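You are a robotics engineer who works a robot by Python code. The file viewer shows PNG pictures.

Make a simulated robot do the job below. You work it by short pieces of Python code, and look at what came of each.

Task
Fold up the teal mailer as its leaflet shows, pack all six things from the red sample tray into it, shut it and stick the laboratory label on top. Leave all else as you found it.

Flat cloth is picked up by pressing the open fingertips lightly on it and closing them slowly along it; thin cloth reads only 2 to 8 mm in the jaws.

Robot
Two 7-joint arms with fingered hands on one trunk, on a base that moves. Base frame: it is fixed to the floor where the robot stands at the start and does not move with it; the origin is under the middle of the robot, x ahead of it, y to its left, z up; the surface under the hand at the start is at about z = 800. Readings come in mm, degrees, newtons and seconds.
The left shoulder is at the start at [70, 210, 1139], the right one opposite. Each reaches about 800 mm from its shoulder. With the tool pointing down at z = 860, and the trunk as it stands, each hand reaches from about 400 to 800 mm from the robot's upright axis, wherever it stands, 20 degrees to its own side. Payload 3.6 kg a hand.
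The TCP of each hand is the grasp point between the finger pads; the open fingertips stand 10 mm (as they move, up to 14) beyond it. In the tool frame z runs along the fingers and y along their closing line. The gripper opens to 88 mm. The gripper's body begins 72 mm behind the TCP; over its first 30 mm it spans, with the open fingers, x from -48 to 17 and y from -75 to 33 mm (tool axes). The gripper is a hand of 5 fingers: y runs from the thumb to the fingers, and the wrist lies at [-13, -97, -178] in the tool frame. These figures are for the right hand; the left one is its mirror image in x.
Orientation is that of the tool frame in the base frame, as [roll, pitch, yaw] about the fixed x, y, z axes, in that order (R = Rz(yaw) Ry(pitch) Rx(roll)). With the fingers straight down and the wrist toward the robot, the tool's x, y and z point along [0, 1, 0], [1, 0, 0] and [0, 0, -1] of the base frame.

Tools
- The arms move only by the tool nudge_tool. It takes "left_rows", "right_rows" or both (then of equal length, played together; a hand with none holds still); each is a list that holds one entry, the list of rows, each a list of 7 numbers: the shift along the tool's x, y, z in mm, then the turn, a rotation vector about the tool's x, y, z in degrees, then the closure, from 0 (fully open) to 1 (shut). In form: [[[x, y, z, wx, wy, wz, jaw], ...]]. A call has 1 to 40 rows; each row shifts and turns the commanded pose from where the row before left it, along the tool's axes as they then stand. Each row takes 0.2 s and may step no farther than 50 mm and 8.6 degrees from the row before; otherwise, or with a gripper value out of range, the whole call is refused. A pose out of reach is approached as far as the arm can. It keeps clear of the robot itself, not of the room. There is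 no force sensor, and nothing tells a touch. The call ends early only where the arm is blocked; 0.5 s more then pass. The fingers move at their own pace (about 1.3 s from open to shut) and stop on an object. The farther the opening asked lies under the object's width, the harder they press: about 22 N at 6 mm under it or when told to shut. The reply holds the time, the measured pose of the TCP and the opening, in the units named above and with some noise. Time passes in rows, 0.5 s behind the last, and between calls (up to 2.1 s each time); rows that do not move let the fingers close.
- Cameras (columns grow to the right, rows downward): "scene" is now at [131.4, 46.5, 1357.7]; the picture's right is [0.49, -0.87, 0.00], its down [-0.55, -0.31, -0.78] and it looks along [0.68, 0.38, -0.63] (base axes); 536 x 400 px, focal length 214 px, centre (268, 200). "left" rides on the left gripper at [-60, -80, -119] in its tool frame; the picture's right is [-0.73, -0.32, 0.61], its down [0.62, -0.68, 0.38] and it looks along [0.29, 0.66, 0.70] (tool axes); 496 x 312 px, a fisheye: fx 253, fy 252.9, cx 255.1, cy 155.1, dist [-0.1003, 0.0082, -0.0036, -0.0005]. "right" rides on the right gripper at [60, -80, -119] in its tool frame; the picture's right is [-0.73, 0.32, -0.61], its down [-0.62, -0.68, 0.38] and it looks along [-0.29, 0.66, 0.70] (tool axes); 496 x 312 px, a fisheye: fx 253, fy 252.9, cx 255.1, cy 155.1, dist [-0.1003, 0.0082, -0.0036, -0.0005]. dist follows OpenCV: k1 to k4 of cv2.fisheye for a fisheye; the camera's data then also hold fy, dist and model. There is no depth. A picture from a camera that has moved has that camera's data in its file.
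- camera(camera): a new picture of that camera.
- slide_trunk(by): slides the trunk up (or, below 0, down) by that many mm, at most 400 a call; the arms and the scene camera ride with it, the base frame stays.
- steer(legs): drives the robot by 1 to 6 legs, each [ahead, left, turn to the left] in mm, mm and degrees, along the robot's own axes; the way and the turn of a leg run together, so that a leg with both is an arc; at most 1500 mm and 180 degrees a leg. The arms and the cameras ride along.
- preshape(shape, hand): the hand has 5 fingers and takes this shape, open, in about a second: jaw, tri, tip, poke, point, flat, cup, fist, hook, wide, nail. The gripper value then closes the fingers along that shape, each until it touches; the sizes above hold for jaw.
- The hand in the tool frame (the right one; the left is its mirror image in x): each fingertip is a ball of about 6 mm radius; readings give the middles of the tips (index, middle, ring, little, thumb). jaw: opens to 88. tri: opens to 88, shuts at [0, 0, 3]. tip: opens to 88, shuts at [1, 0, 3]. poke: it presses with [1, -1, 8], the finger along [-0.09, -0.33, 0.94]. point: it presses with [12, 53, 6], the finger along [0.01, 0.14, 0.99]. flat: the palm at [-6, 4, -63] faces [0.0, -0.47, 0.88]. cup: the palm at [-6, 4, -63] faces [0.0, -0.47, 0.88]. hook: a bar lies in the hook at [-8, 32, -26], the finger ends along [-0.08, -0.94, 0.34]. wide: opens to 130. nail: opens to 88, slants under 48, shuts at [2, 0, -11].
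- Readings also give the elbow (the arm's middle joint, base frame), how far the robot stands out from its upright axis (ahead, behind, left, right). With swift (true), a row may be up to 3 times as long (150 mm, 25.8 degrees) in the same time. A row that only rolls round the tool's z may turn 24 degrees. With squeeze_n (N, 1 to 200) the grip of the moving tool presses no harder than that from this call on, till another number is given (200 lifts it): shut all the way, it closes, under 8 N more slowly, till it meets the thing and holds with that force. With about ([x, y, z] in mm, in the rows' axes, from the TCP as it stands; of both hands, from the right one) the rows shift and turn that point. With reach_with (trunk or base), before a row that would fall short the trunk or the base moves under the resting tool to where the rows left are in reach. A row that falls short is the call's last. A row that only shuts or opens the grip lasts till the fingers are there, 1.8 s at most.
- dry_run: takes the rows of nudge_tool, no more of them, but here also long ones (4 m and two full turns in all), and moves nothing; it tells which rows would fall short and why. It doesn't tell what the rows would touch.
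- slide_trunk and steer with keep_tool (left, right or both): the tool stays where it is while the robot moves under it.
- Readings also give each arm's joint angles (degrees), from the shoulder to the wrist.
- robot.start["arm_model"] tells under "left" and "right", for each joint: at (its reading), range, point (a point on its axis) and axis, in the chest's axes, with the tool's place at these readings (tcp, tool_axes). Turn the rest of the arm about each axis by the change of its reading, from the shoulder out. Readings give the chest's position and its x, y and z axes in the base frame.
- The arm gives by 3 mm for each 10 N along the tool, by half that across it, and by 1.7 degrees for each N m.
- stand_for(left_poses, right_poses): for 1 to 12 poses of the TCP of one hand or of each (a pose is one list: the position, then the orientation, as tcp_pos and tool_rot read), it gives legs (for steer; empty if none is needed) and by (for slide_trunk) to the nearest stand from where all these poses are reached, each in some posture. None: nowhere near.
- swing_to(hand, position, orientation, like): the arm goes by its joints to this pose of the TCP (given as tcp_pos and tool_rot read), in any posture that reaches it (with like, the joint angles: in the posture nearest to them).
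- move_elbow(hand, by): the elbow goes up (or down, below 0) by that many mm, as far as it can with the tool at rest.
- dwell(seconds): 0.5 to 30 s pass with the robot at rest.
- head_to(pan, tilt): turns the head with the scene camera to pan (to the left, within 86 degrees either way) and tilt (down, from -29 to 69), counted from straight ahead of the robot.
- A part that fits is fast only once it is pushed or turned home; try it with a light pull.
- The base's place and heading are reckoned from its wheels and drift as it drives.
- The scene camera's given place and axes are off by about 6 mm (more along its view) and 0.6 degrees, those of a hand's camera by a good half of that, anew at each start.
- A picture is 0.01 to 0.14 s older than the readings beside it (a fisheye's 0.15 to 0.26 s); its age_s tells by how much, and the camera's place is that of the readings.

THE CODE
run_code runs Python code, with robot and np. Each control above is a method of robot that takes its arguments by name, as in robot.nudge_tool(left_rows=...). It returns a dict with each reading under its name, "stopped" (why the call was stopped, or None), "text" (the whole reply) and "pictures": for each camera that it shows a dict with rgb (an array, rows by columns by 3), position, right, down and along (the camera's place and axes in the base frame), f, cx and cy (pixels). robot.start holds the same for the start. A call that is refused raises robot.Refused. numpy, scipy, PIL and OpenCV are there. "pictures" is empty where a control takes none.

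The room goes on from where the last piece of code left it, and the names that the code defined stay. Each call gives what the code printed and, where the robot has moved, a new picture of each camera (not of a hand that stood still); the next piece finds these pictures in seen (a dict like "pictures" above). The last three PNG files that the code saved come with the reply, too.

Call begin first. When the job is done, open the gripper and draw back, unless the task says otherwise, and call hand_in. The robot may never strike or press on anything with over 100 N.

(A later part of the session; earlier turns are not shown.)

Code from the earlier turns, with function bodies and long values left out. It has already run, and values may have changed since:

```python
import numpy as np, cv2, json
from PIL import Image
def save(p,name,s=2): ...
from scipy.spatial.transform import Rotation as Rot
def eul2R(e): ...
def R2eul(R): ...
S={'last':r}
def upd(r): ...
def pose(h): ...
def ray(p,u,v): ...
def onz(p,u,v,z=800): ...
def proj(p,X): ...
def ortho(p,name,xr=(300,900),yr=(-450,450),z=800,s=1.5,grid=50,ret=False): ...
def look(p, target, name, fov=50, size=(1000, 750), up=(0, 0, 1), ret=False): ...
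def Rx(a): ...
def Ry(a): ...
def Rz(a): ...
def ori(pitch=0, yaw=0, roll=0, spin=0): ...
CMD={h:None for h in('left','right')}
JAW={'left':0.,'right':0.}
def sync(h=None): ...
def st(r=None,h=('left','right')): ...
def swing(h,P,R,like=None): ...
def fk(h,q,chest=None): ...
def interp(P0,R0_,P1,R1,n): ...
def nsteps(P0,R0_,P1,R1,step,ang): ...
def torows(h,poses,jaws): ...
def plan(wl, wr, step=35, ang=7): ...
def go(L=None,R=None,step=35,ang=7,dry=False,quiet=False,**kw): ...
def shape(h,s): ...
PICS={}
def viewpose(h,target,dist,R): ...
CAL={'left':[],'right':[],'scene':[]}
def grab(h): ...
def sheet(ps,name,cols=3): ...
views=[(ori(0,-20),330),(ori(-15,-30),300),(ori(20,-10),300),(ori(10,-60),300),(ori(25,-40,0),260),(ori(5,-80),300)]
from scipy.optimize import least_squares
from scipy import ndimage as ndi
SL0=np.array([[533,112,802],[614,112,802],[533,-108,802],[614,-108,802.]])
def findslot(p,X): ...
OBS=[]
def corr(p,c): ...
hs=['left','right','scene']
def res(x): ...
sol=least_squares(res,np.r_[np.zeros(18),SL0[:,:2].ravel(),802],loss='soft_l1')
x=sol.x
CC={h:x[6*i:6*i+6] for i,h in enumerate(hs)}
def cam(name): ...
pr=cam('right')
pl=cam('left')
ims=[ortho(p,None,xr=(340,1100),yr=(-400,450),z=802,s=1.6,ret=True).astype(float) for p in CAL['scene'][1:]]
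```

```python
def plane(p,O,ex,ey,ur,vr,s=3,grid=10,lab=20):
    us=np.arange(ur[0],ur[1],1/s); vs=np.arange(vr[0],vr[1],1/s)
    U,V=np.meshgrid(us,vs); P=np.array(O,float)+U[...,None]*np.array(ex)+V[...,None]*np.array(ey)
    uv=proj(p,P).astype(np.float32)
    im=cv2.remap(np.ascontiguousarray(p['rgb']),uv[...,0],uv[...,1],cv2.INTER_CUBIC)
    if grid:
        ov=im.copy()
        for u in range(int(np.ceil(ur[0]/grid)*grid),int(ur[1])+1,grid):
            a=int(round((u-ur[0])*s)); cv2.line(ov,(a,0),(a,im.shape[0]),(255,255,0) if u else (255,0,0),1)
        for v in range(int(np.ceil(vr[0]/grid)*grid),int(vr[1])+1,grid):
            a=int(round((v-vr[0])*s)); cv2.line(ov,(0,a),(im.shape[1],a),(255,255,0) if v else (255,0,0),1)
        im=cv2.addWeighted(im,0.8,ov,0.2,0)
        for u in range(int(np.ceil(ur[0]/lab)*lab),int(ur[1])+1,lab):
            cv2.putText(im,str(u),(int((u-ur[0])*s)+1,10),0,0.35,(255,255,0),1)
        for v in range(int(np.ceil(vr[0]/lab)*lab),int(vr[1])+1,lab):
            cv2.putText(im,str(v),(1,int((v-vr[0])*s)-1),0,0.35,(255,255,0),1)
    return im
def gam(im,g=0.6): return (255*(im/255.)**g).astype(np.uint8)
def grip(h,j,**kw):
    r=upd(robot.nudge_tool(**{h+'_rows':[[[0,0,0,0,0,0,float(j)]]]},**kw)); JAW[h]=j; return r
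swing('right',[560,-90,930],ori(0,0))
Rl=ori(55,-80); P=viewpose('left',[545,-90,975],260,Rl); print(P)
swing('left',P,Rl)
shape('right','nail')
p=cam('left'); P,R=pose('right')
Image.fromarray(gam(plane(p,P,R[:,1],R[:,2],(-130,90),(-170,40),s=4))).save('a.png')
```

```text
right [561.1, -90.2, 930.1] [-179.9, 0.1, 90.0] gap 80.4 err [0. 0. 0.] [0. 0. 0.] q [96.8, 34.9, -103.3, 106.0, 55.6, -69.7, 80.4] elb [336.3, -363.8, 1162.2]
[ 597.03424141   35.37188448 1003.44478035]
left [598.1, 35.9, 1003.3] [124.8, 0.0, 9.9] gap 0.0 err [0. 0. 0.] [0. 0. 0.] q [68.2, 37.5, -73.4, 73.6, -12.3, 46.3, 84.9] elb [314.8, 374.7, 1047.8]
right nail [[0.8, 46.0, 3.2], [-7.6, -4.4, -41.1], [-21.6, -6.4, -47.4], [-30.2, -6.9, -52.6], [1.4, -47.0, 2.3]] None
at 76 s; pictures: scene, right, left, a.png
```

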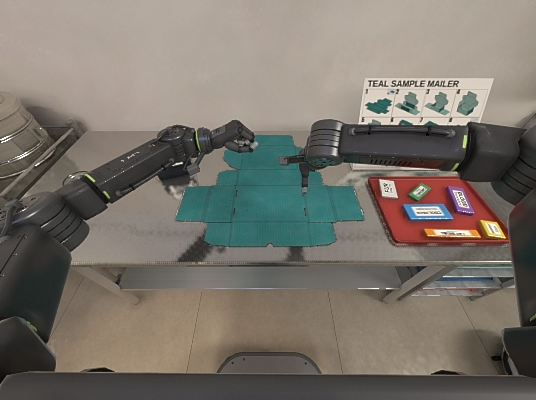

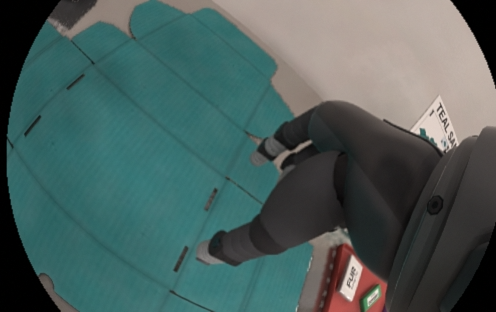

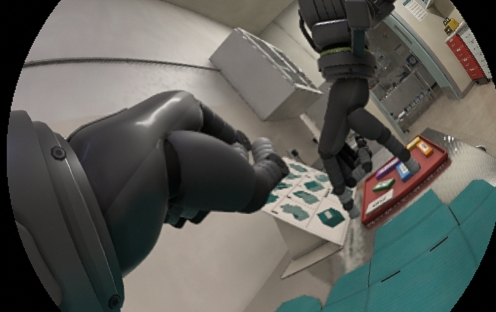

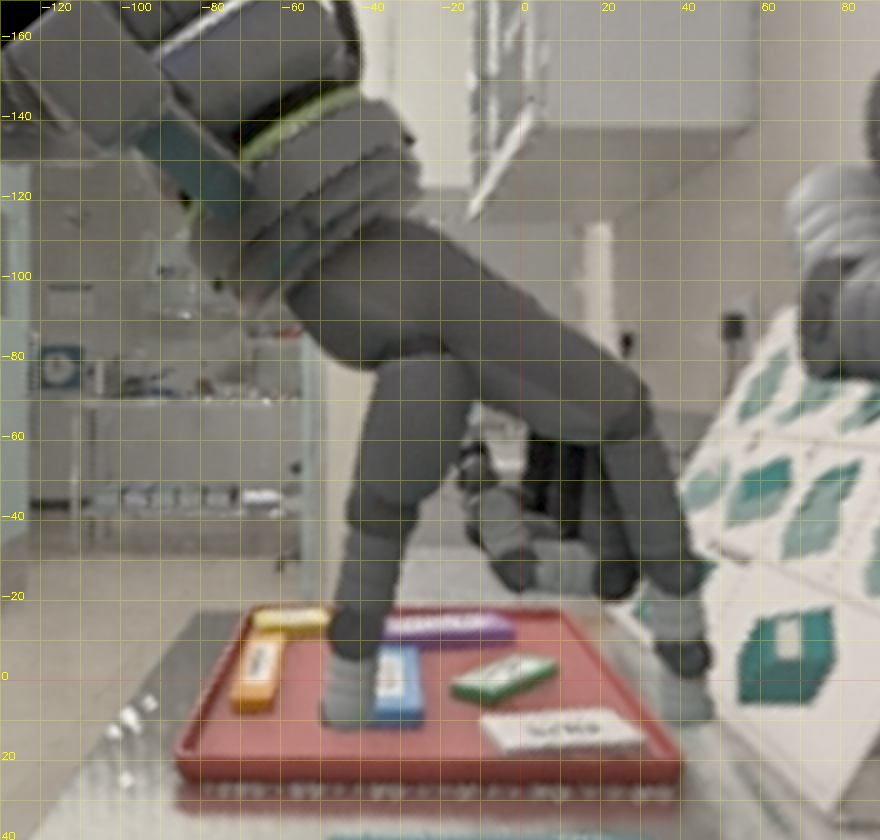

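```python
def side(label,ur=(-80,100),vr=(-110,30),s=2.9):
    r=upd(robot.dwell(seconds=0.6)); p=cam('left'); P,R=pose('right')
    im=gam(plane(p,P,R[:,1],R[:,2],ur,vr,s=s)); cv2.putText(im,label,(30,im.shape[0]-8),0,0.6,(255,255,255),2)
    for t in r['right_fingertips']:
        cv2.circle(im,(int((t[1]-ur[0])*s),int((t[2]-vr[0])*s)),2,(255,0,255),-1)
    print(label,r['right_finger_gap'],r['right_fingertips']); return im
ims=[]
for j in [0,0.45,0.6,0.7,0.8,1.0]:
    grip('right',j); ims.append(side('nail %.2f'%j))
sheet(ims,'a.png')
ims=[]
for s_,j in [('poke',0),('point',0),('flat',0),('jaw',0),('jaw',1),('hook',0),('tip',1),('cup',0),('jaw',0.6)]:
    shape('right',s_)
    if j: grip('right',j)
    ims.append(side('%s %.1f'%(s_,j)))
sheet(ims,'b.png')
```

```text
nail 0.00 83.2 [[0.3, 48.7, 1.3], [-7.1, -2.7, -39.8], [-21.6, -6.6, -46.5], [-30.1, -7.4, -52.5], [0.3, -51.3, 0.9]]
nail 0.45 48.6 [[-0.2, 29.9, -9.9], [-7.1, -2.7, -39.8], [-21.2, -6.7, -46.3], [-31.0, -7.1, -52.6], [-0.3, -31.2, -11.3]]
nail 0.60 35.2 [[0.7, 23.1, -9.9], [-7.1, -3.1, -39.2], [-21.2, -6.7, -46.3], [-31.7, -7.0, -52.1], [0.0, -24.3, -12.6]]
nail 0.70 26.1 [[1.4, 19.2, -10.5], [-6.7, -2.6, -40.0], [-21.2, -6.7, -46.3], [-30.7, -6.4, -51.5], [1.5, -20.2, -10.8]]
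nail 0.80 17.4 [[1.8, 14.5, -10.0], [-6.7, -2.6, -40.0], [-21.2, -6.7, -46.3], [-29.3, -7.2, -52.2], [2.2, -15.5, -11.5]]
nail 1.00 0.2 [[4.2, 1.9, -10.8], [-6.1, -2.7, -46.0], [-20.8, -5.5, -50.9], [-29.5, -5.7, -56.0], [2.1, -5.8, -11.7]]
right poke [[1.3, 6.5, 4.7], [-7.6, -3.1, -35.2], [-20.3, -6.1, -41.2], [-33.1, -7.8, -46.6], [9.2, 2.7, -31.3]] None
poke 0.0 0.2 [[2.0, 0.0, 2.2], [-8.4, -3.4, -38.5], [-20.6, -5.5, -47.4], [-30.9, -6.6, -52.3], [5.4, -2.6, -34.6]]
right point [[11.4, 53.7, -0.2], [-8.2, -5.9, -44.3], [-21.5, -9.0, -48.8], [-32.2, -9.4, -51.0], [16.7, 29.2, -22.8]] None
point 0.0 80.9 [[10.1, 52.2, -0.8], [-8.0, -6.5, -47.3], [-21.1, -8.2, -51.8], [-30.7, -7.7, -55.6], [15.3, 26.6, -23.6]]
right flat [[10.4, 79.1, -19.0], [-8.2, 82.7, -10.7], [-26.5, 74.1, -11.7], [-48.1, 56.9, -23.2], [34.6, 47.0, -40.3]] None
flat 0.0 80.9 [[9.7, 81.3, -20.9], [-9.7, 88.0, -13.6], [-26.9, 82.2, -19.9], [-45.8, 63.9, -29.8], [34.2, 48.5, -39.7]]
right jaw [[5.0, 50.9, 1.5], [-8.8, 52.7, 3.2], [-25.4, 56.5, -2.9], [-38.3, 51.0, -17.0], [7.8, -44.2, 2.8]] None
jaw 0.0 81.1 [[4.7, 50.2, 3.0], [-9.0, 50.9, 3.3], [-23.4, 50.4, -0.3], [-36.6, 47.8, -15.8], [-0.7, -50.9, 1.0]]
right jaw [[4.7, 50.2, 3.0], [-9.0, 50.9, 3.3], [-23.4, 50.4, -0.3], [-36.6, 47.8, -15.8], [-0.7, -50.9, 1.0]] None
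jaw 1.0 0.1 [[7.1, -3.4, 2.0], [-10.3, 0.6, 1.7], [-23.1, 1.7, -0.4], [-35.3, 4.0, -9.9], [-1.1, 2.9, -1.8]]
right hook [[6.5, 29.3, -12.5], [-8.5, 32.0, -7.6], [-23.9, 28.1, -11.7], [-39.6, 21.6, -23.1], [40.5, 42.7, -35.9]] None
hook 0.0 40.0 [[6.9, 27.7, -14.4], [-7.6, 31.4, -8.0], [-24.1, 25.6, -13.6], [-40.2, 18.2, -24.7], [41.7, 40.0, -35.2]]
right tip [[2.4, 47.3, 3.5], [-8.3, -1.7, -37.6], [-21.1, -4.9, -42.9], [-31.0, -6.9, -47.9], [8.7, -45.3, 3.4]] None
tip 1.0 0.0 [[3.8, -14.5, -4.1], [-8.1, -2.7, -44.6], [-20.8, -6.0, -51.4], [-29.6, -6.0, -55.2], [-5.2, 7.6, -3.1]]
right cup [[14.9, 81.4, -19.9], [-7.5, 86.9, -12.6], [-31.0, 79.1, -17.9], [-51.8, 57.2, -25.2], [46.0, 31.1, -27.1]] None
cup 0.0 58.9 [[15.9, 82.5, -24.2], [-8.7, 90.5, -17.6], [-31.7, 83.6, -24.2], [-53.2, 64.4, -33.1], [44.5, 33.8, -29.0]]
right jaw [[5.3, 49.2, 2.8], [-8.6, 50.6, 3.3], [-22.8, 55.0, -0.8], [-38.5, 48.8, -17.6], [5.0, -45.8, 3.1]] None
jaw 0.6 35.1 [[5.4, 23.7, 2.8], [-9.1, 23.3, 3.4], [-23.2, 24.3, 0.5], [-36.0, 26.2, -10.1], [0.1, -23.8, 1.3]]
at 114 s; pictures: scene, right, a.png, b.png
```

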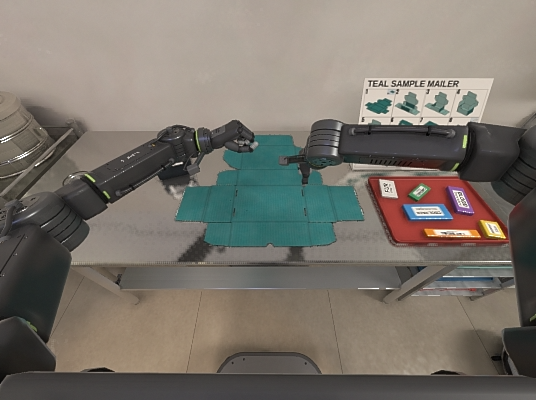

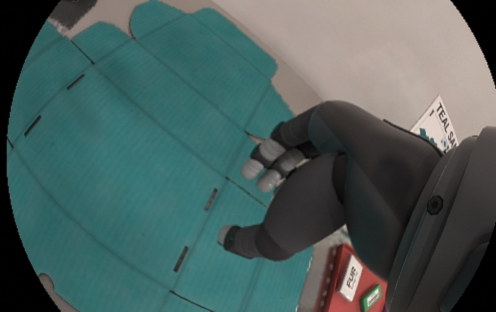

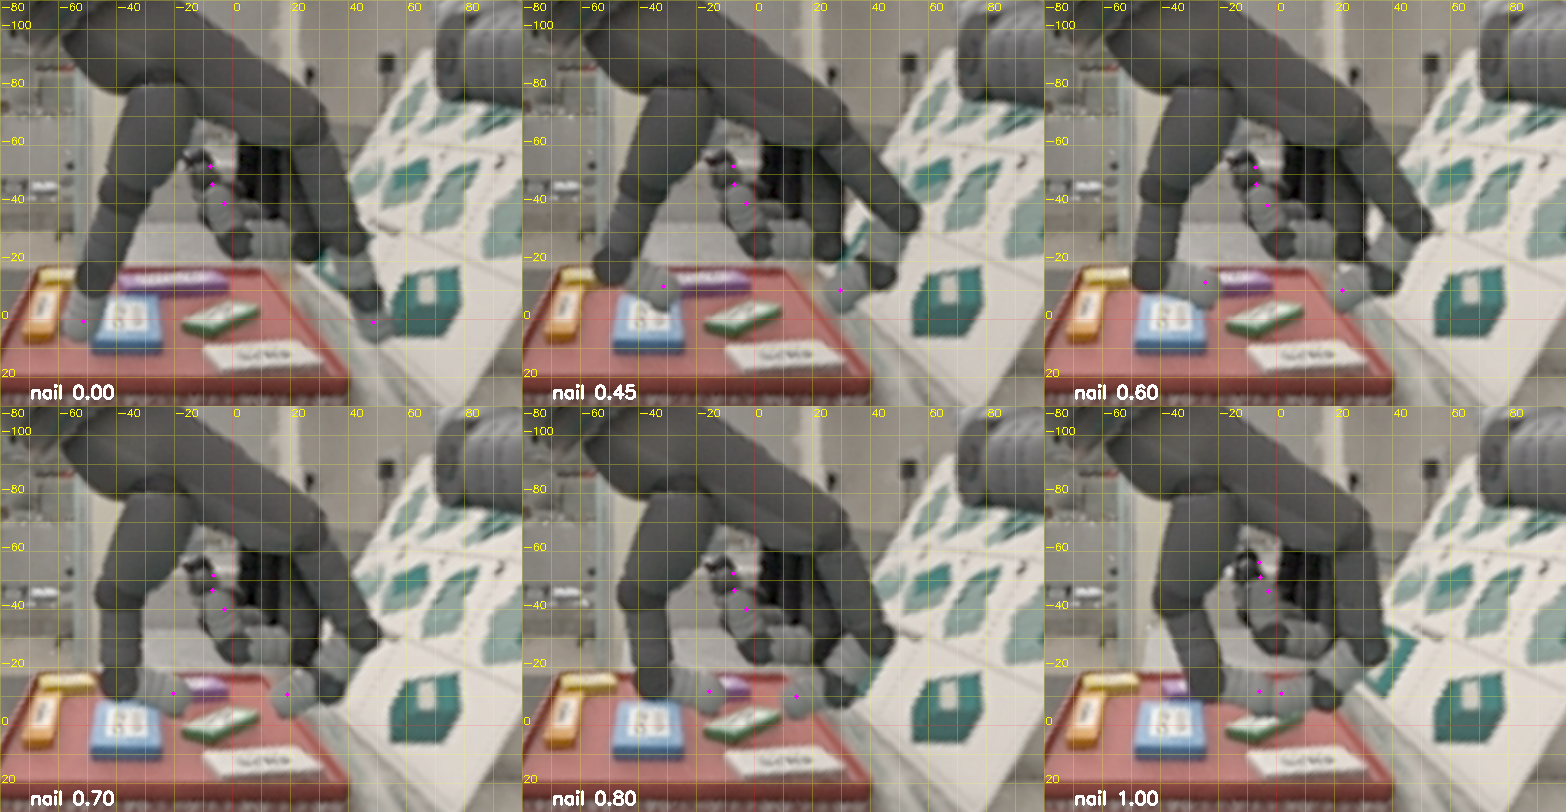

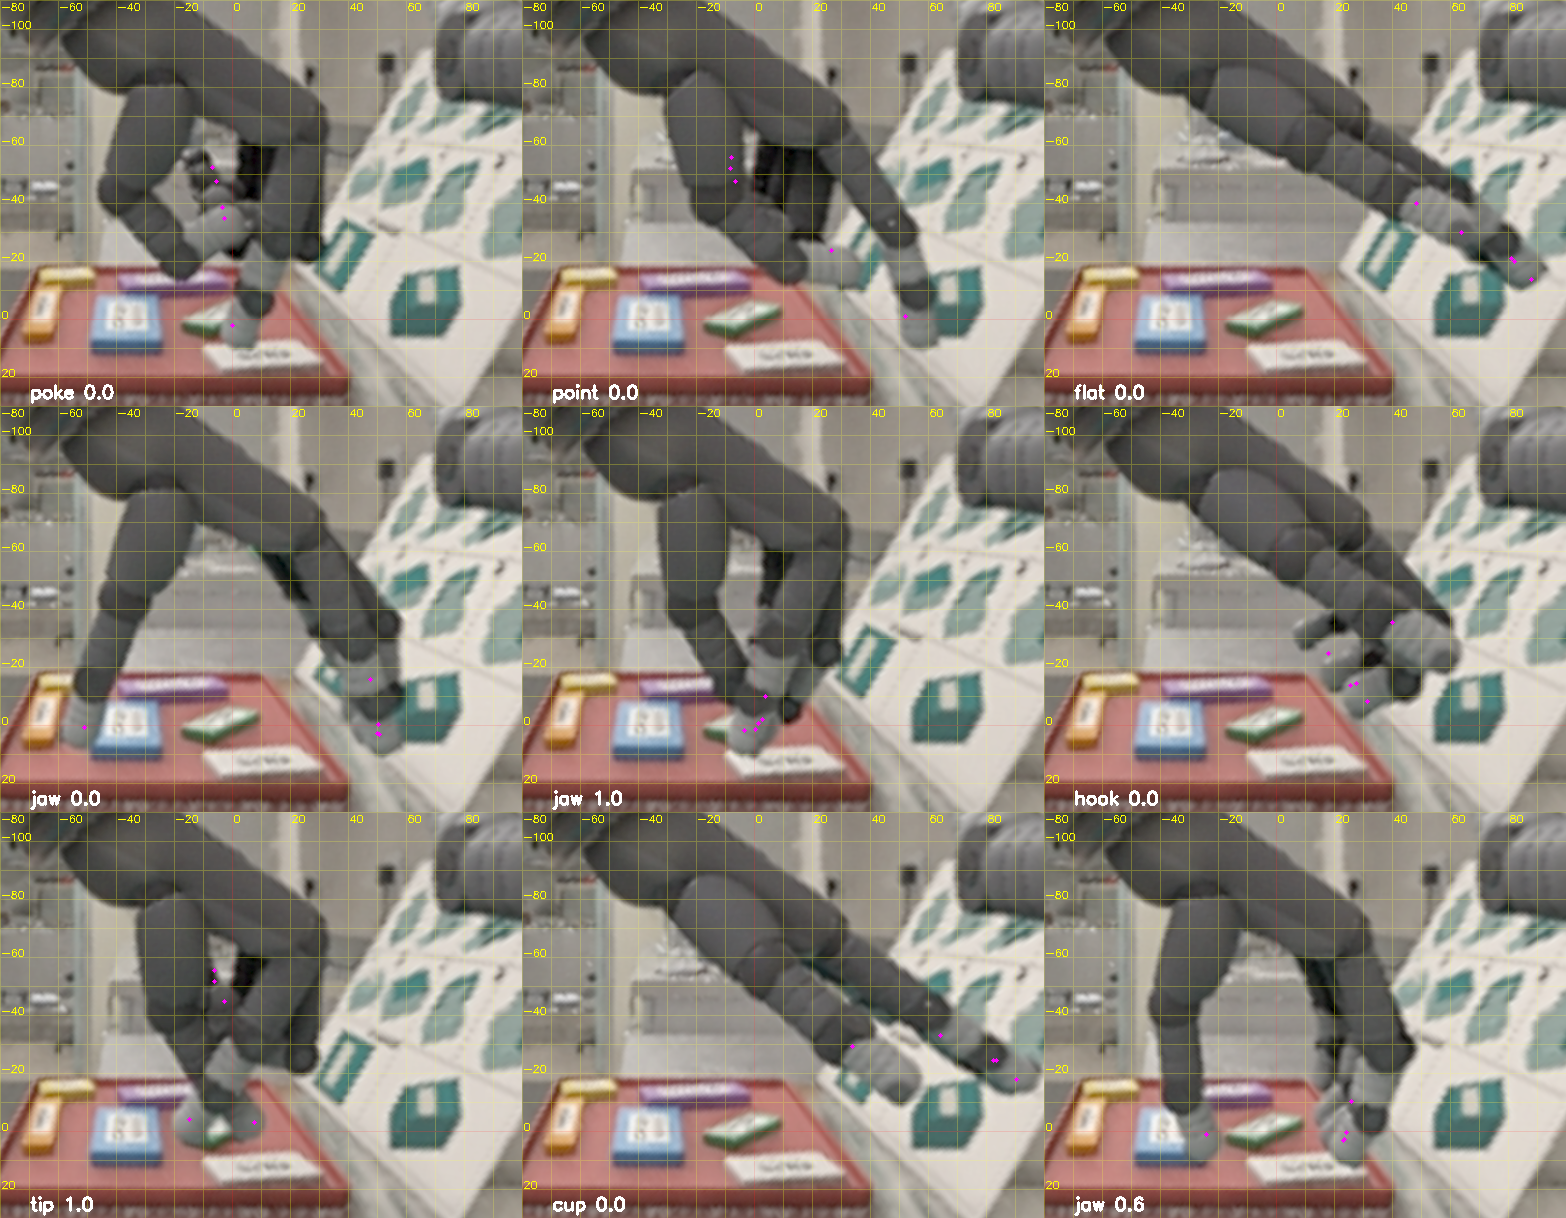

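```python
def swing(h,P,R,like=None,quiet=False):
    kw={} if like is None else {'like':[float(x) for x in like]}
    r=upd(robot.swing_to(hand=h,position=[float(x) for x in P],orientation=[float(x) for x in R2eul(R)],**kw))
    CMD[h]=(np.array(P,float),np.array(R))
    if not quiet or r.get('stopped'): st(r,(h,))
    if r.get('stopped'): sync(h)
    return r
def at(pt,R,off): return (np.array(pt,float)-R@np.array(off,float),R)
def tips(h,r=None):
    r=r or S['last']; P=np.array(r[h+'_tcp_pos']); R=eul2R(r[h+'_tool_rot']); return np.array(r[h+'_fingertips'])@R.T+P
def rel(h,d): return (CMD[h][0]+np.array(d,float),CMD[h][1])
def G(h,w,**kw): return go(**{('L' if h=='left' else 'R'):w},**kw)
def descend(h,n,dz=1.5,lim=2.0,idx=(0,1,4)):
    z0=None
    for i in range(n):
        r=G(h,[rel(h,[0,0,-dz])],quiet=True); T=tips(h)
        e=r[h+'_tcp_pos'][2]-CMD[h][0][2]
        print('cmd z %.1f err %.1f'%(CMD[h][0][2],e),'tips z',T[list(idx),2].round(1),'tool',[r[h+'_fingertips'][k] for k in idx])
        if e>lim or r.get('stopped'): break
shape('right','nail'); grip('right',0.47)
swing('right',[440,-70,900],ori(6,0),like=[60,60,-70,120,50,-60,60])
shape('left','jaw')
swing('left',[590,50,900],ori(-1,-75),like=[70,37,-73,73,100,-60,-40])
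G('left',[([590,50,820],None)])
print(tips('left').round(1))
descend('left',10,1.5)
```

```text
right nail [[0.1, 46.6, 3.2], [-7.1, -2.7, -37.8], [-21.4, -5.6, -43.0], [-31.5, -7.3, -46.9], [0.2, -49.9, 1.4]] None
right [438.9, -70.6, 901.2] [174.1, 0.0, 89.9] gap 47.8 err [-1.1 -0.6  1.2] [ 0.   0.1 -0.1] q [108.9, 28.7, -124.7, 133.3, 41.1, -75.5, 118.3] elb [341.3, -335.4, 1213.0]
left jaw [[-5.2, 46.9, 2.6], [9.3, 46.3, 3.1], [24.4, 42.3, 2.6], [37.6, 40.1, -12.6], [-2.3, -45.9, 2.0]] None
left [589.6, 50.0, 899.4] [-179.2, 0.1, 15.0] gap 82.0 err [-0.4  0.  -0.6] [-0.2  0.   0. ] q [77.4, 28.2, -79.6, 74.3, 98.1, -60.3, -35.2] elb [348.9, 329.3, 1080.8]
left [591.3, 50.5, 820.1] [-179.2, 0.1, 15.0] gap 82.0 err [1.3 0.5 0.1] [-0.2  0.   0. ] q [70.6, 25.8, -82.0, 68.4, 97.2, -53.6, -41.6] elb [343.8, 318.9, 1042.3]
[[599.3   2.1 817.6]
 [613.    4.2 816.9]
 [626.5   7.8 818.5]
 [638.4  12.6 834.9]
 [578.6  98.7 819.5]]
cmd z 818.5 err -0.6 tips z [815.4 814.7 817.3] tool [[-4.8, 48.9, 1.8], [9.0, 50.4, 2.5], [0.2, -49.8, 1.3]]
cmd z 817.0 err 0.1 tips z [814.6 813.9 816.5] tool [[-4.8, 48.9, 1.8], [9.0, 50.4, 2.5], [0.2, -49.8, 1.3]]
cmd z 815.5 err -0.7 tips z [812.3 811.6 814.2] tool [[-4.8, 48.9, 1.8], [9.0, 50.4, 2.5], [0.2, -49.8, 1.3]]
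cmd z 814.0 err -0.8 tips z [810.7 810.  812.6] tool [[-4.8, 48.9, 1.8], [9.0, 50.4, 2.5], [0.2, -49.8, 1.3]]
cmd z 812.5 err 0.2 tips z [810.3 809.6 812. ] tool [[-4.8, 48.9, 1.8], [9.0, 50.4, 2.5], [0.2, -49.8, 1.3]]
cmd z 811.0 err 2.4 tips z [811.  810.3 812.7] tool [[-4.8, 48.9, 1.8], [9.0, 50.4, 2.5], [0.2, -49.8, 1.3]]
at 127 s; pictures: scene, right, left
```

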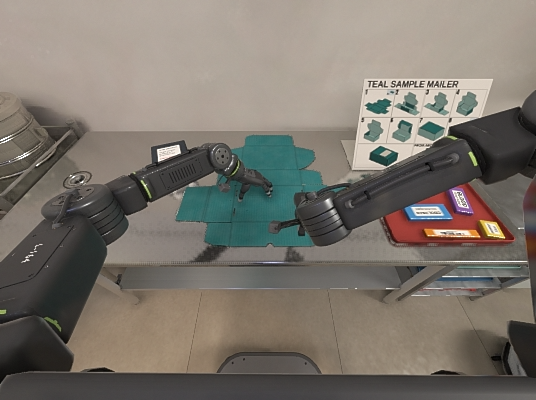

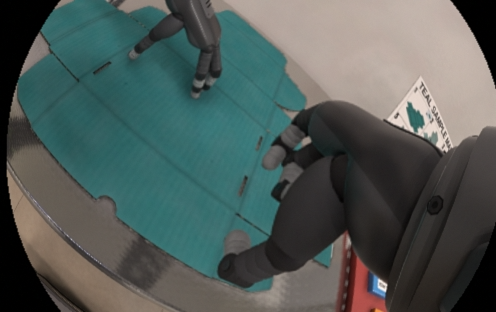

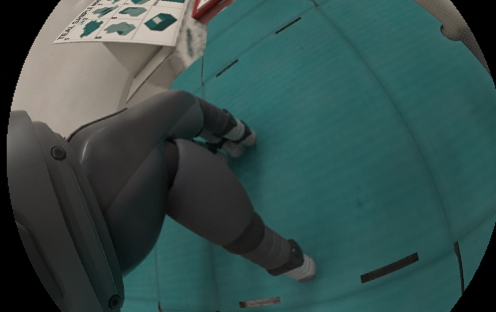

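```python
G('left',[([590,50,809.5],ori(1.2,-75))])
print(tips('left').round(1), S['last']['left_fingertips'])
r=S['last']; print(r['right_fingertips'])
TH=np.array(r['right_fingertips'][4])
Rr=ori(6,0)
G('right',[at([397,-70,830],Rr,TH),at([397,-70,814],Rr,TH)])
descend('right',9,1.2,lim=1.8,idx=(0,4))
```

```text
left [589.5, 49.7, 811.9] [178.2, -0.3, 15.1] gap 82.0 err [-0.5 -0.3  2.4] [-0.5 -0.4  0.1] q [68.5, 26.4, -80.7, 68.4, 98.0, -51.4, -44.1] elb [336.6, 319.8, 1034.2]
[[597.6   1.2 811.6]
 [611.6   4.6 810.1]
 [624.7   7.  812.7]
 [636.4  12.5 829.1]
 [576.8  97.8 809. ]] [[-4.8, 48.9, 1.8], [9.6, 49.2, 3.4], [22.9, 50.4, 0.9], [35.7, 48.6, -15.5], [0.2, -49.8, 1.3]]
[[0.4, 29.7, -11.2], [-6.9, -2.9, -40.5], [-21.1, -5.7, -46.9], [-32.0, -7.6, -52.1], [0.2, -29.8, -10.2]]
right [428.0, -70.0, 807.6] [174.2, -0.1, 89.9] gap 47.8 err [0.3 0.2 0.6] [ 0.1  0.2 -0.1] q [94.7, 24.5, -131.2, 127.2, 25.6, -77.0, 125.4] elb [357.9, -316.7, 1143.0]
cmd z 805.8 err 1.5 tips z [821.5 814.4] tool [[0.4, 29.7, -11.2], [0.2, -29.8, -10.2]]
cmd z 804.6 err 1.1 tips z [819.9 812.8] tool [[0.4, 29.7, -11.2], [0.2, -29.8, -10.2]]
cmd z 803.4 err 0.0 tips z [817.6 810.5] tool [[0.4, 29.7, -11.2], [0.2, -29.8, -10.2]]
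cmd z 802.2 err 0.2 tips z [816.6 809.5] tool [[0.4, 29.7, -11.2], [0.2, -29.8, -10.2]]
cmd z 801.0 err -0.4 tips z [814.8 807.7] tool [[0.4, 29.7, -11.2], [0.2, -29.8, -10.2]]
cmd z 799.8 err 0.5 tips z [814.4 807.4] tool [[0.4, 29.7, -11.2], [0.2, -29.8, -10.2]]
cmd z 798.6 err 0.5 tips z [813.2 806.2] tool [[0.4, 29.7, -11.2], [0.2, -29.8, -10.2]]
cmd z 797.4 err 1.3 tips z [812.8 806.9] tool [[0.4, 29.7, -11.2], [-0.6, -28.6, -11.1]]
cmd z 796.2 err 2.4 tips z [812.7 806.6] tool [[0.4, 29.7, -11.2], [-1.7, -30.2, -11.1]]
at 140 s; pictures: scene, right, left
```

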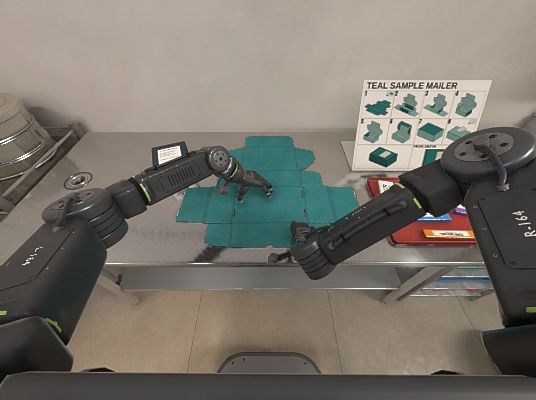

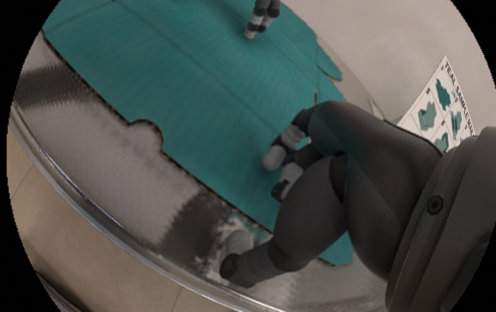

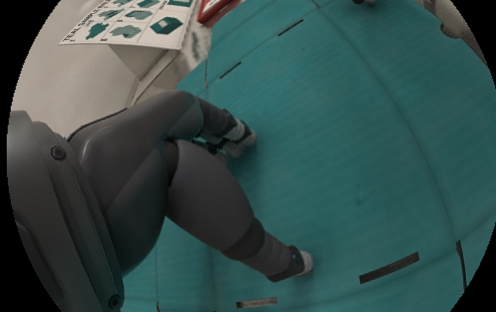

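```python
G('right',[rel('right',[0,0,1.4])],quiet=True)
ims=[]
for i in range(4):
    r=G('right',[rel('right',[6,0,0])],step=3)
    print(tips('right')[[0,4]].round(1),r['right_fingertips'][4])
    p=cam('right'); ims.append(look(p,[420,-65,805],None,fov=40,size=(600,450)))
sheet(ims,'a.png',2)
```

```text
right [433.6, -71.4, 798.6] [174.3, 0.0, 90.0] gap 47.1 err [-0.1 -1.2  1. ] [ 0.   0.3 -0. ] q [93.9, 24.0, -131.9, 125.2, 24.8, -75.5, 125.4] elb [360.3, -316.2, 1141.8]
[[462.  -71.  812.7]
 [402.1 -70.8 807.1]] [0.6, -30.5, -11.6]
right [439.5, -71.2, 797.8] [174.2, 0.0, 90.0] gap 45.9 err [-0.2 -1.   0.2] [-0.   0.2 -0. ] q [93.9, 24.2, -131.7, 124.1, 25.0, -74.5, 124.7] elb [358.4, -317.1, 1142.0]
[[467.9 -70.8 811.9]
 [407.8 -71.4 805.5]] [-0.2, -30.8, -10.9]
right [444.8, -70.6, 799.2] [174.4, -0.1, 90.1] gap 47.6 err [-0.9 -0.4  1.6] [0.1 0.4 0.1] q [94.1, 24.4, -131.5, 123.1, 25.6, -73.4, 123.9] elb [359.7, -315.8, 1140.8]
[[473.3 -70.2 813.2]
 [413.4 -70.7 807.7]] [0.0, -30.4, -11.5]
right [450.4, -72.3, 799.2] [174.4, -0.1, 90.1] gap 46.9 err [-1.3 -2.1  1.6] [0.1 0.4 0.1] q [94.6, 23.9, -132.0, 122.0, 26.0, -72.2, 123.9] elb [357.4, -316.6, 1147.2]
[[478.9 -71.9 813.2]
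 [419.1 -74.  807. ]] [-1.6, -30.4, -10.8]
at 148 s; pictures: scene, right, a.png
```

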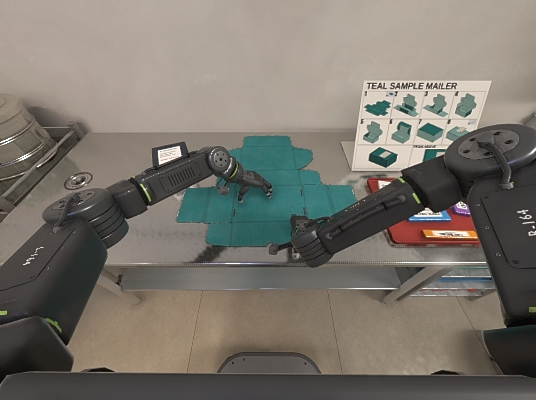

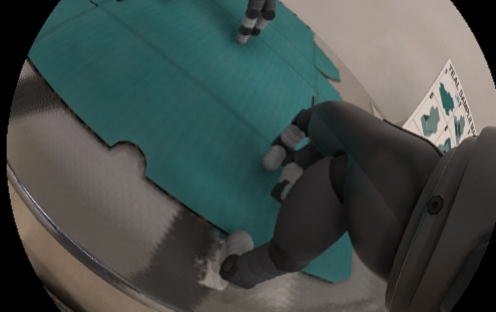

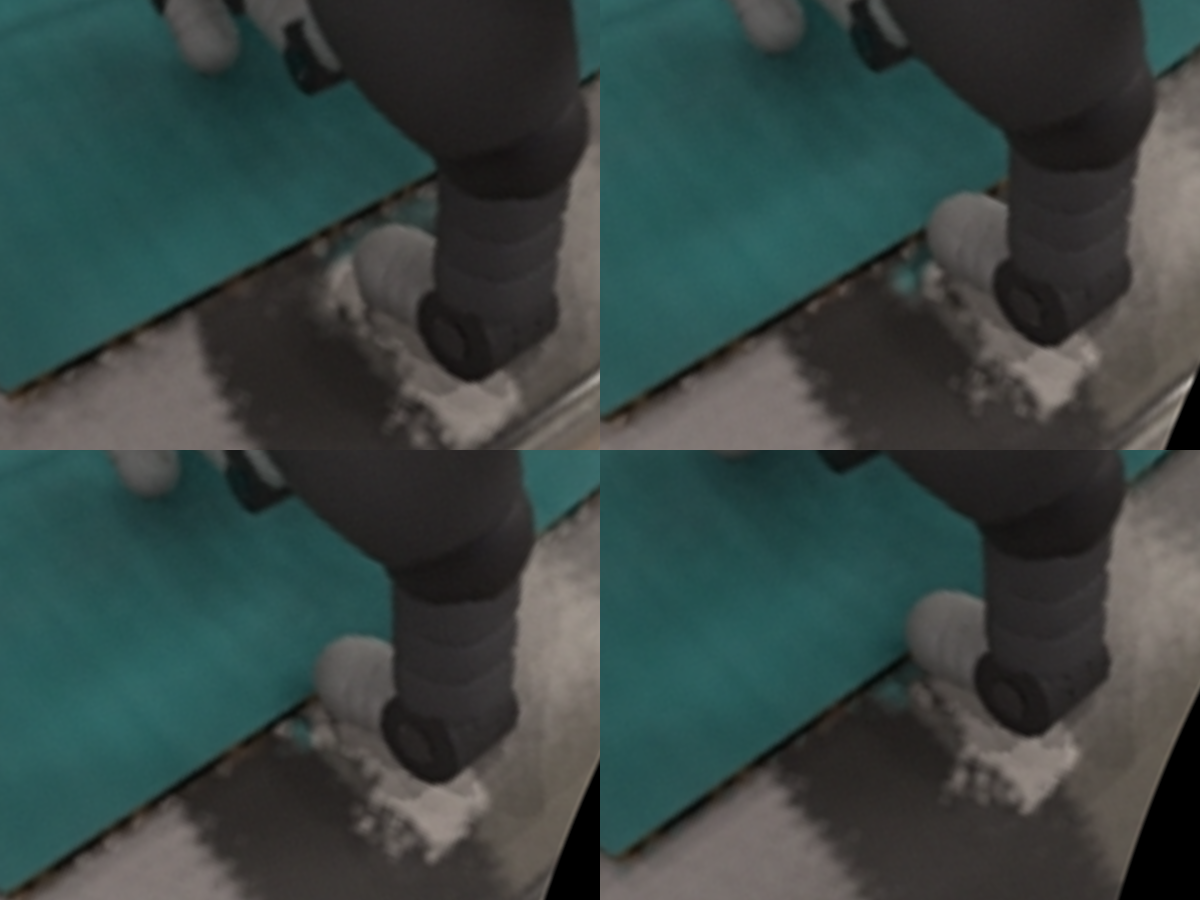

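```python
ps=cam('scene'); ortho(ps,'a.png',xr=(340,1000),yr=(-350,350),z=802,s=1.6)
p=cam('right'); ortho(p,'b.png',xr=(360,660),yr=(-200,130),z=802,s=3.5,grid=20)
```

```text
at 151 s; pictures: a.png, b.png
```

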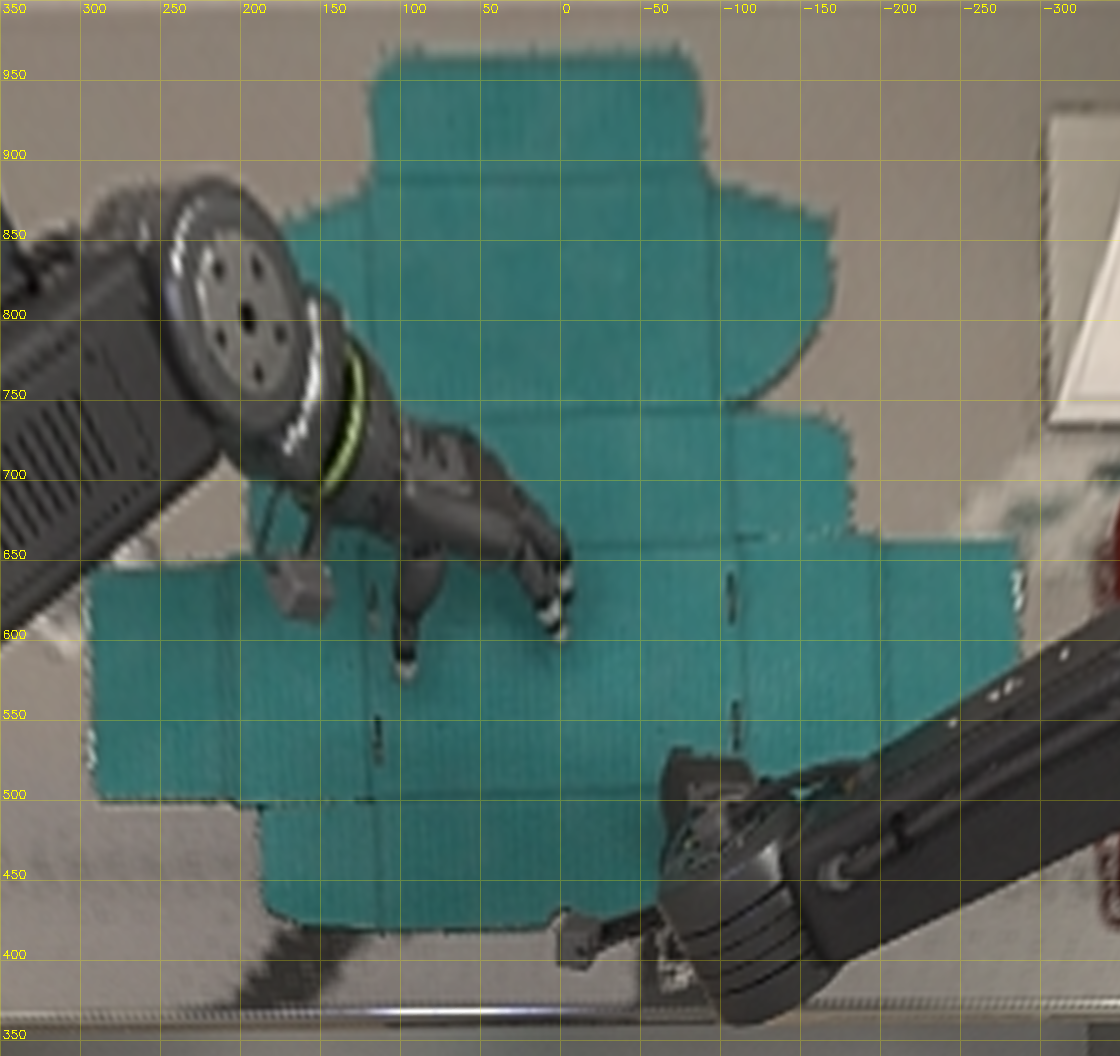

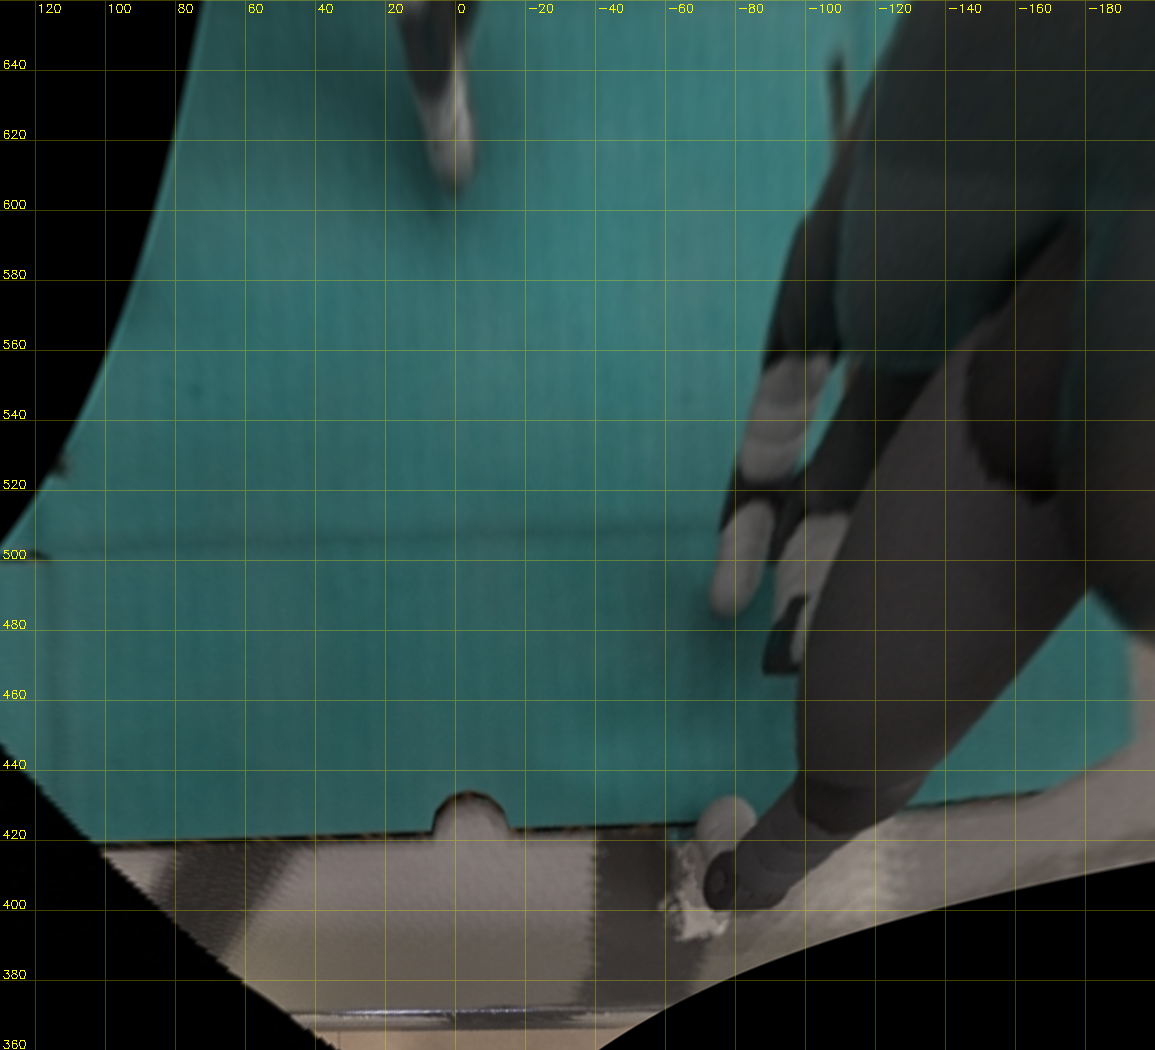

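```python
st(); print(tips('left').round(1))
ims=[]
for d in ([1,0,3],[1,0,3],[1,0,4],[1,0,4]):
    r=G('right',[rel('right',d)],step=2)
    print(tips('right')[[0,4]].round(1),r['right_fingertips'][4])
    p=cam('right'); ims.append(look(p,[425,-55,805],None,fov=50,size=(600,450)))
sheet(ims,'a.png',2)
```

```text
left [590.7, 50.5, 811.0] [178.7, -0.2, 15.1] gap 75.9 err [0.7 0.5 1.5] [-0.  -0.2  0.1] q [68.1, 26.0, -80.9, 67.5, 97.9, -51.3, -44.6] elb [337.3, 319.9, 1040.4]
right [450.4, -72.3, 799.2] [174.4, -0.1, 90.1] gap 46.9 err [-1.3 -2.1  1.6] [0.1 0.4 0.1] q [94.6, 23.9, -132.0, 122.0, 26.0, -72.2, 123.9] elb [357.4, -316.6, 1147.2]
[[598.8   2.  810.3]
 [612.6   4.2 809.4]
 [625.9   7.8 811.3]
 [637.7  13.2 827.7]
 [578.4  96.  808.1]]
right [453.4, -69.6, 800.0] [174.3, -0.2, 89.9] gap 47.7 err [ 0.7  0.6 -0.6] [ 0.2  0.3 -0.1] q [94.8, 23.9, -131.8, 121.9, 26.1, -72.2, 123.7] elb [361.5, -315.5, 1147.9]
[[481.8 -69.3 814.1]
 [421.6 -69.6 808.4]] [0.0, -30.8, -11.5]
right [454.2, -69.5, 803.4] [174.0, 0.0, 89.9] gap 46.2 err [ 0.5  0.7 -0.2] [ 0.  -0.  -0.1] q [95.2, 24.0, -131.5, 122.0, 26.5, -72.2, 123.5] elb [360.0, -315.1, 1149.0]
[[482.6 -69.1 817.6]
 [422.8 -69.  811.3]] [0.4, -30.4, -11.1]
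right [455.2, -70.1, 809.4] [174.0, 0.0, 89.9] gap 46.3 err [0.5 0.1 1.8] [ 0.  -0.  -0.1] q [95.7, 24.3, -131.2, 122.3, 27.1, -72.2, 123.0] elb [358.3, -314.0, 1152.5]
[[483.6 -69.7 823.6]
 [423.8 -70.1 817. ]] [-0.1, -30.4, -10.8]
right [455.8, -69.5, 812.6] [174.3, -0.1, 89.9] gap 46.3 err [0.1 0.7 1. ] [ 0.1  0.3 -0.1] q [96.1, 24.4, -130.8, 122.4, 27.8, -72.0, 122.5] elb [360.3, -315.4, 1152.6]
[[484.2 -69.2 826.7]
 [424.5 -69.6 820.3]] [-0.1, -30.4, -10.8]
at 157 s; pictures: scene, right, a.png
```

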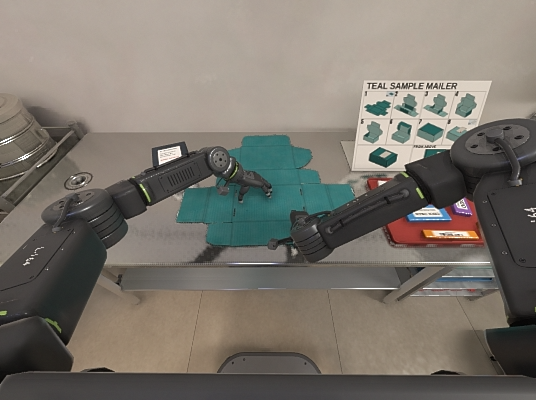

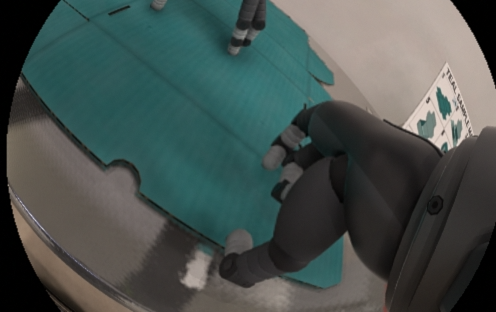

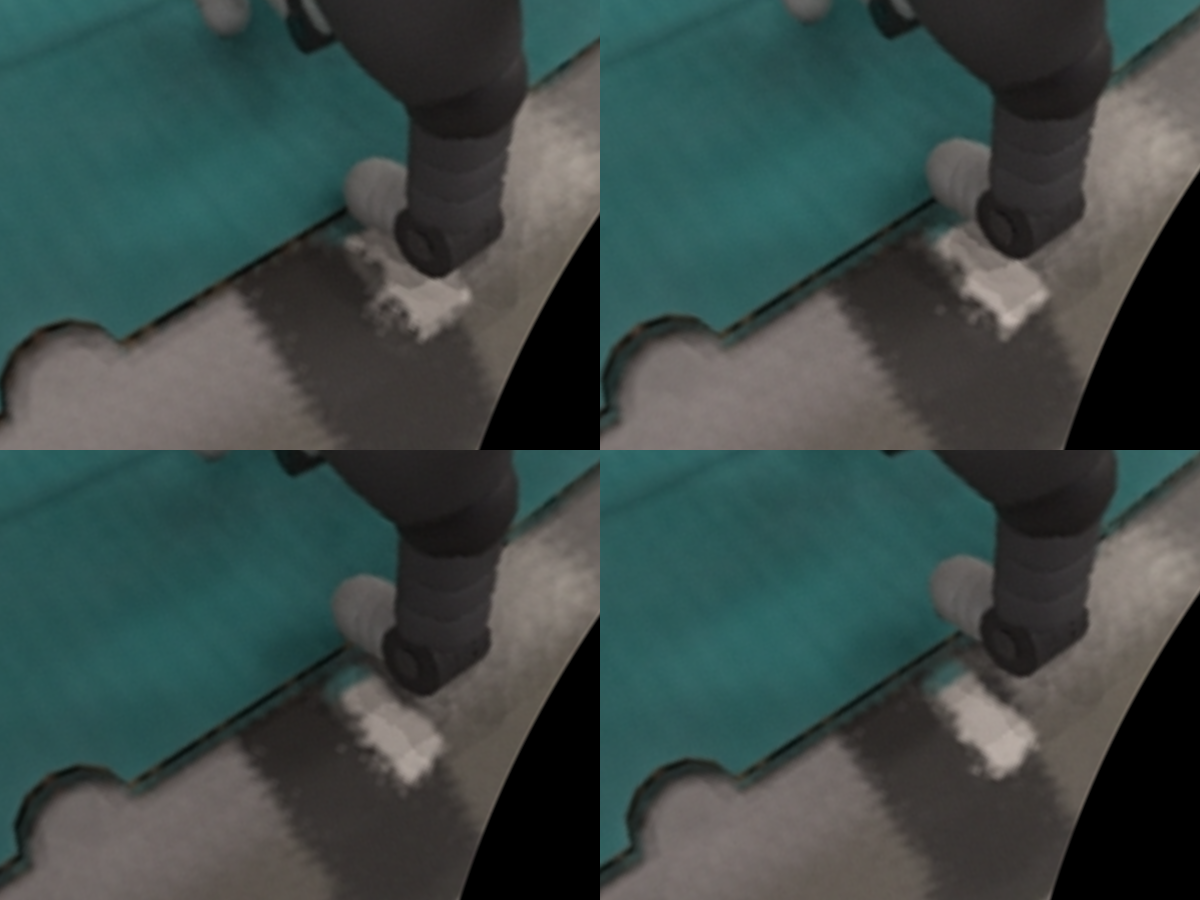

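```python
G('left',[rel('left',[0,0,-1.5])])
Rr=ori(4,0)
G('right',[at([410,-70,818],Rr,TH),at([410,-70,805.8],Rr,TH)],step=10)
ims=[]
for i in range(4):
    r=G('right',[rel('right',[5,0,0])],step=2.5)
    print(tips('right')[[0,4]].round(1),r['right_fingertips'][4])
    p=cam('right'); ims.append(look(p,[425,-55,805],None,fov=50,size=(600,450)))
sheet(ims,'a.png',2)
```

```text
left [590.4, 50.4, 810.6] [178.5, -0.3, 15.1] gap 76.7 err [0.4 0.4 2.6] [-0.2 -0.4  0.1] q [68.0, 26.2, -80.8, 67.9, 97.8, -51.1, -44.5] elb [339.1, 321.4, 1038.4]
right [441.7, -69.3, 800.4] [176.1, -0.1, 89.9] gap 46.3 err [1.3 0.9 2.7] [ 0.1  0.1 -0.1] q [95.2, 23.9, -131.6, 123.5, 28.0, -72.4, 123.7] elb [358.5, -315.6, 1140.4]
right [446.1, -69.1, 797.3] [176.1, -0.1, 89.9] gap 46.3 err [ 0.7  1.1 -0.4] [ 0.1  0.1 -0.1] q [95.3, 24.1, -131.5, 122.5, 28.2, -71.4, 123.0] elb [358.9, -317.9, 1146.2]
[[475.  -68.8 810.5]
 [415.  -69.2 806. ]] [-0.1, -30.4, -10.8]
right [451.3, -70.6, 798.2] [176.1, -0.1, 89.9] gap 46.3 err [ 0.9 -0.4  0.5] [ 0.1  0.1 -0.1] q [95.2, 24.1, -131.3, 121.6, 28.5, -70.8, 122.4] elb [358.9, -317.9, 1146.2]
[[480.2 -70.3 811.4]
 [420.2 -70.7 806.9]] [-0.1, -30.4, -10.8]
right [455.6, -69.6, 799.6] [176.2, -0.1, 90.0] gap 47.2 err [0.2 0.6 1.9] [0.1 0.2 0. ] q [95.4, 24.2, -131.1, 120.7, 29.0, -69.8, 121.6] elb [356.5, -315.8, 1148.0]
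[[484.5 -69.2 812.7]
 [423.1 -69.6 808.6]] [0.0, -31.8, -11.1]
right [458.9, -70.9, 799.6] [176.2, -0.1, 90.0] gap 45.8 err [-1.5 -0.7  1.9] [0.1 0.2 0. ] q [95.4, 24.3, -131.0, 119.9, 29.3, -69.0, 121.0] elb [360.3, -318.4, 1146.8]
[[487.8 -70.5 812.7]
 [429.4 -70.4 808.6]] [0.5, -28.8, -10.9]
at 166 s; pictures: scene, right, a.png
```

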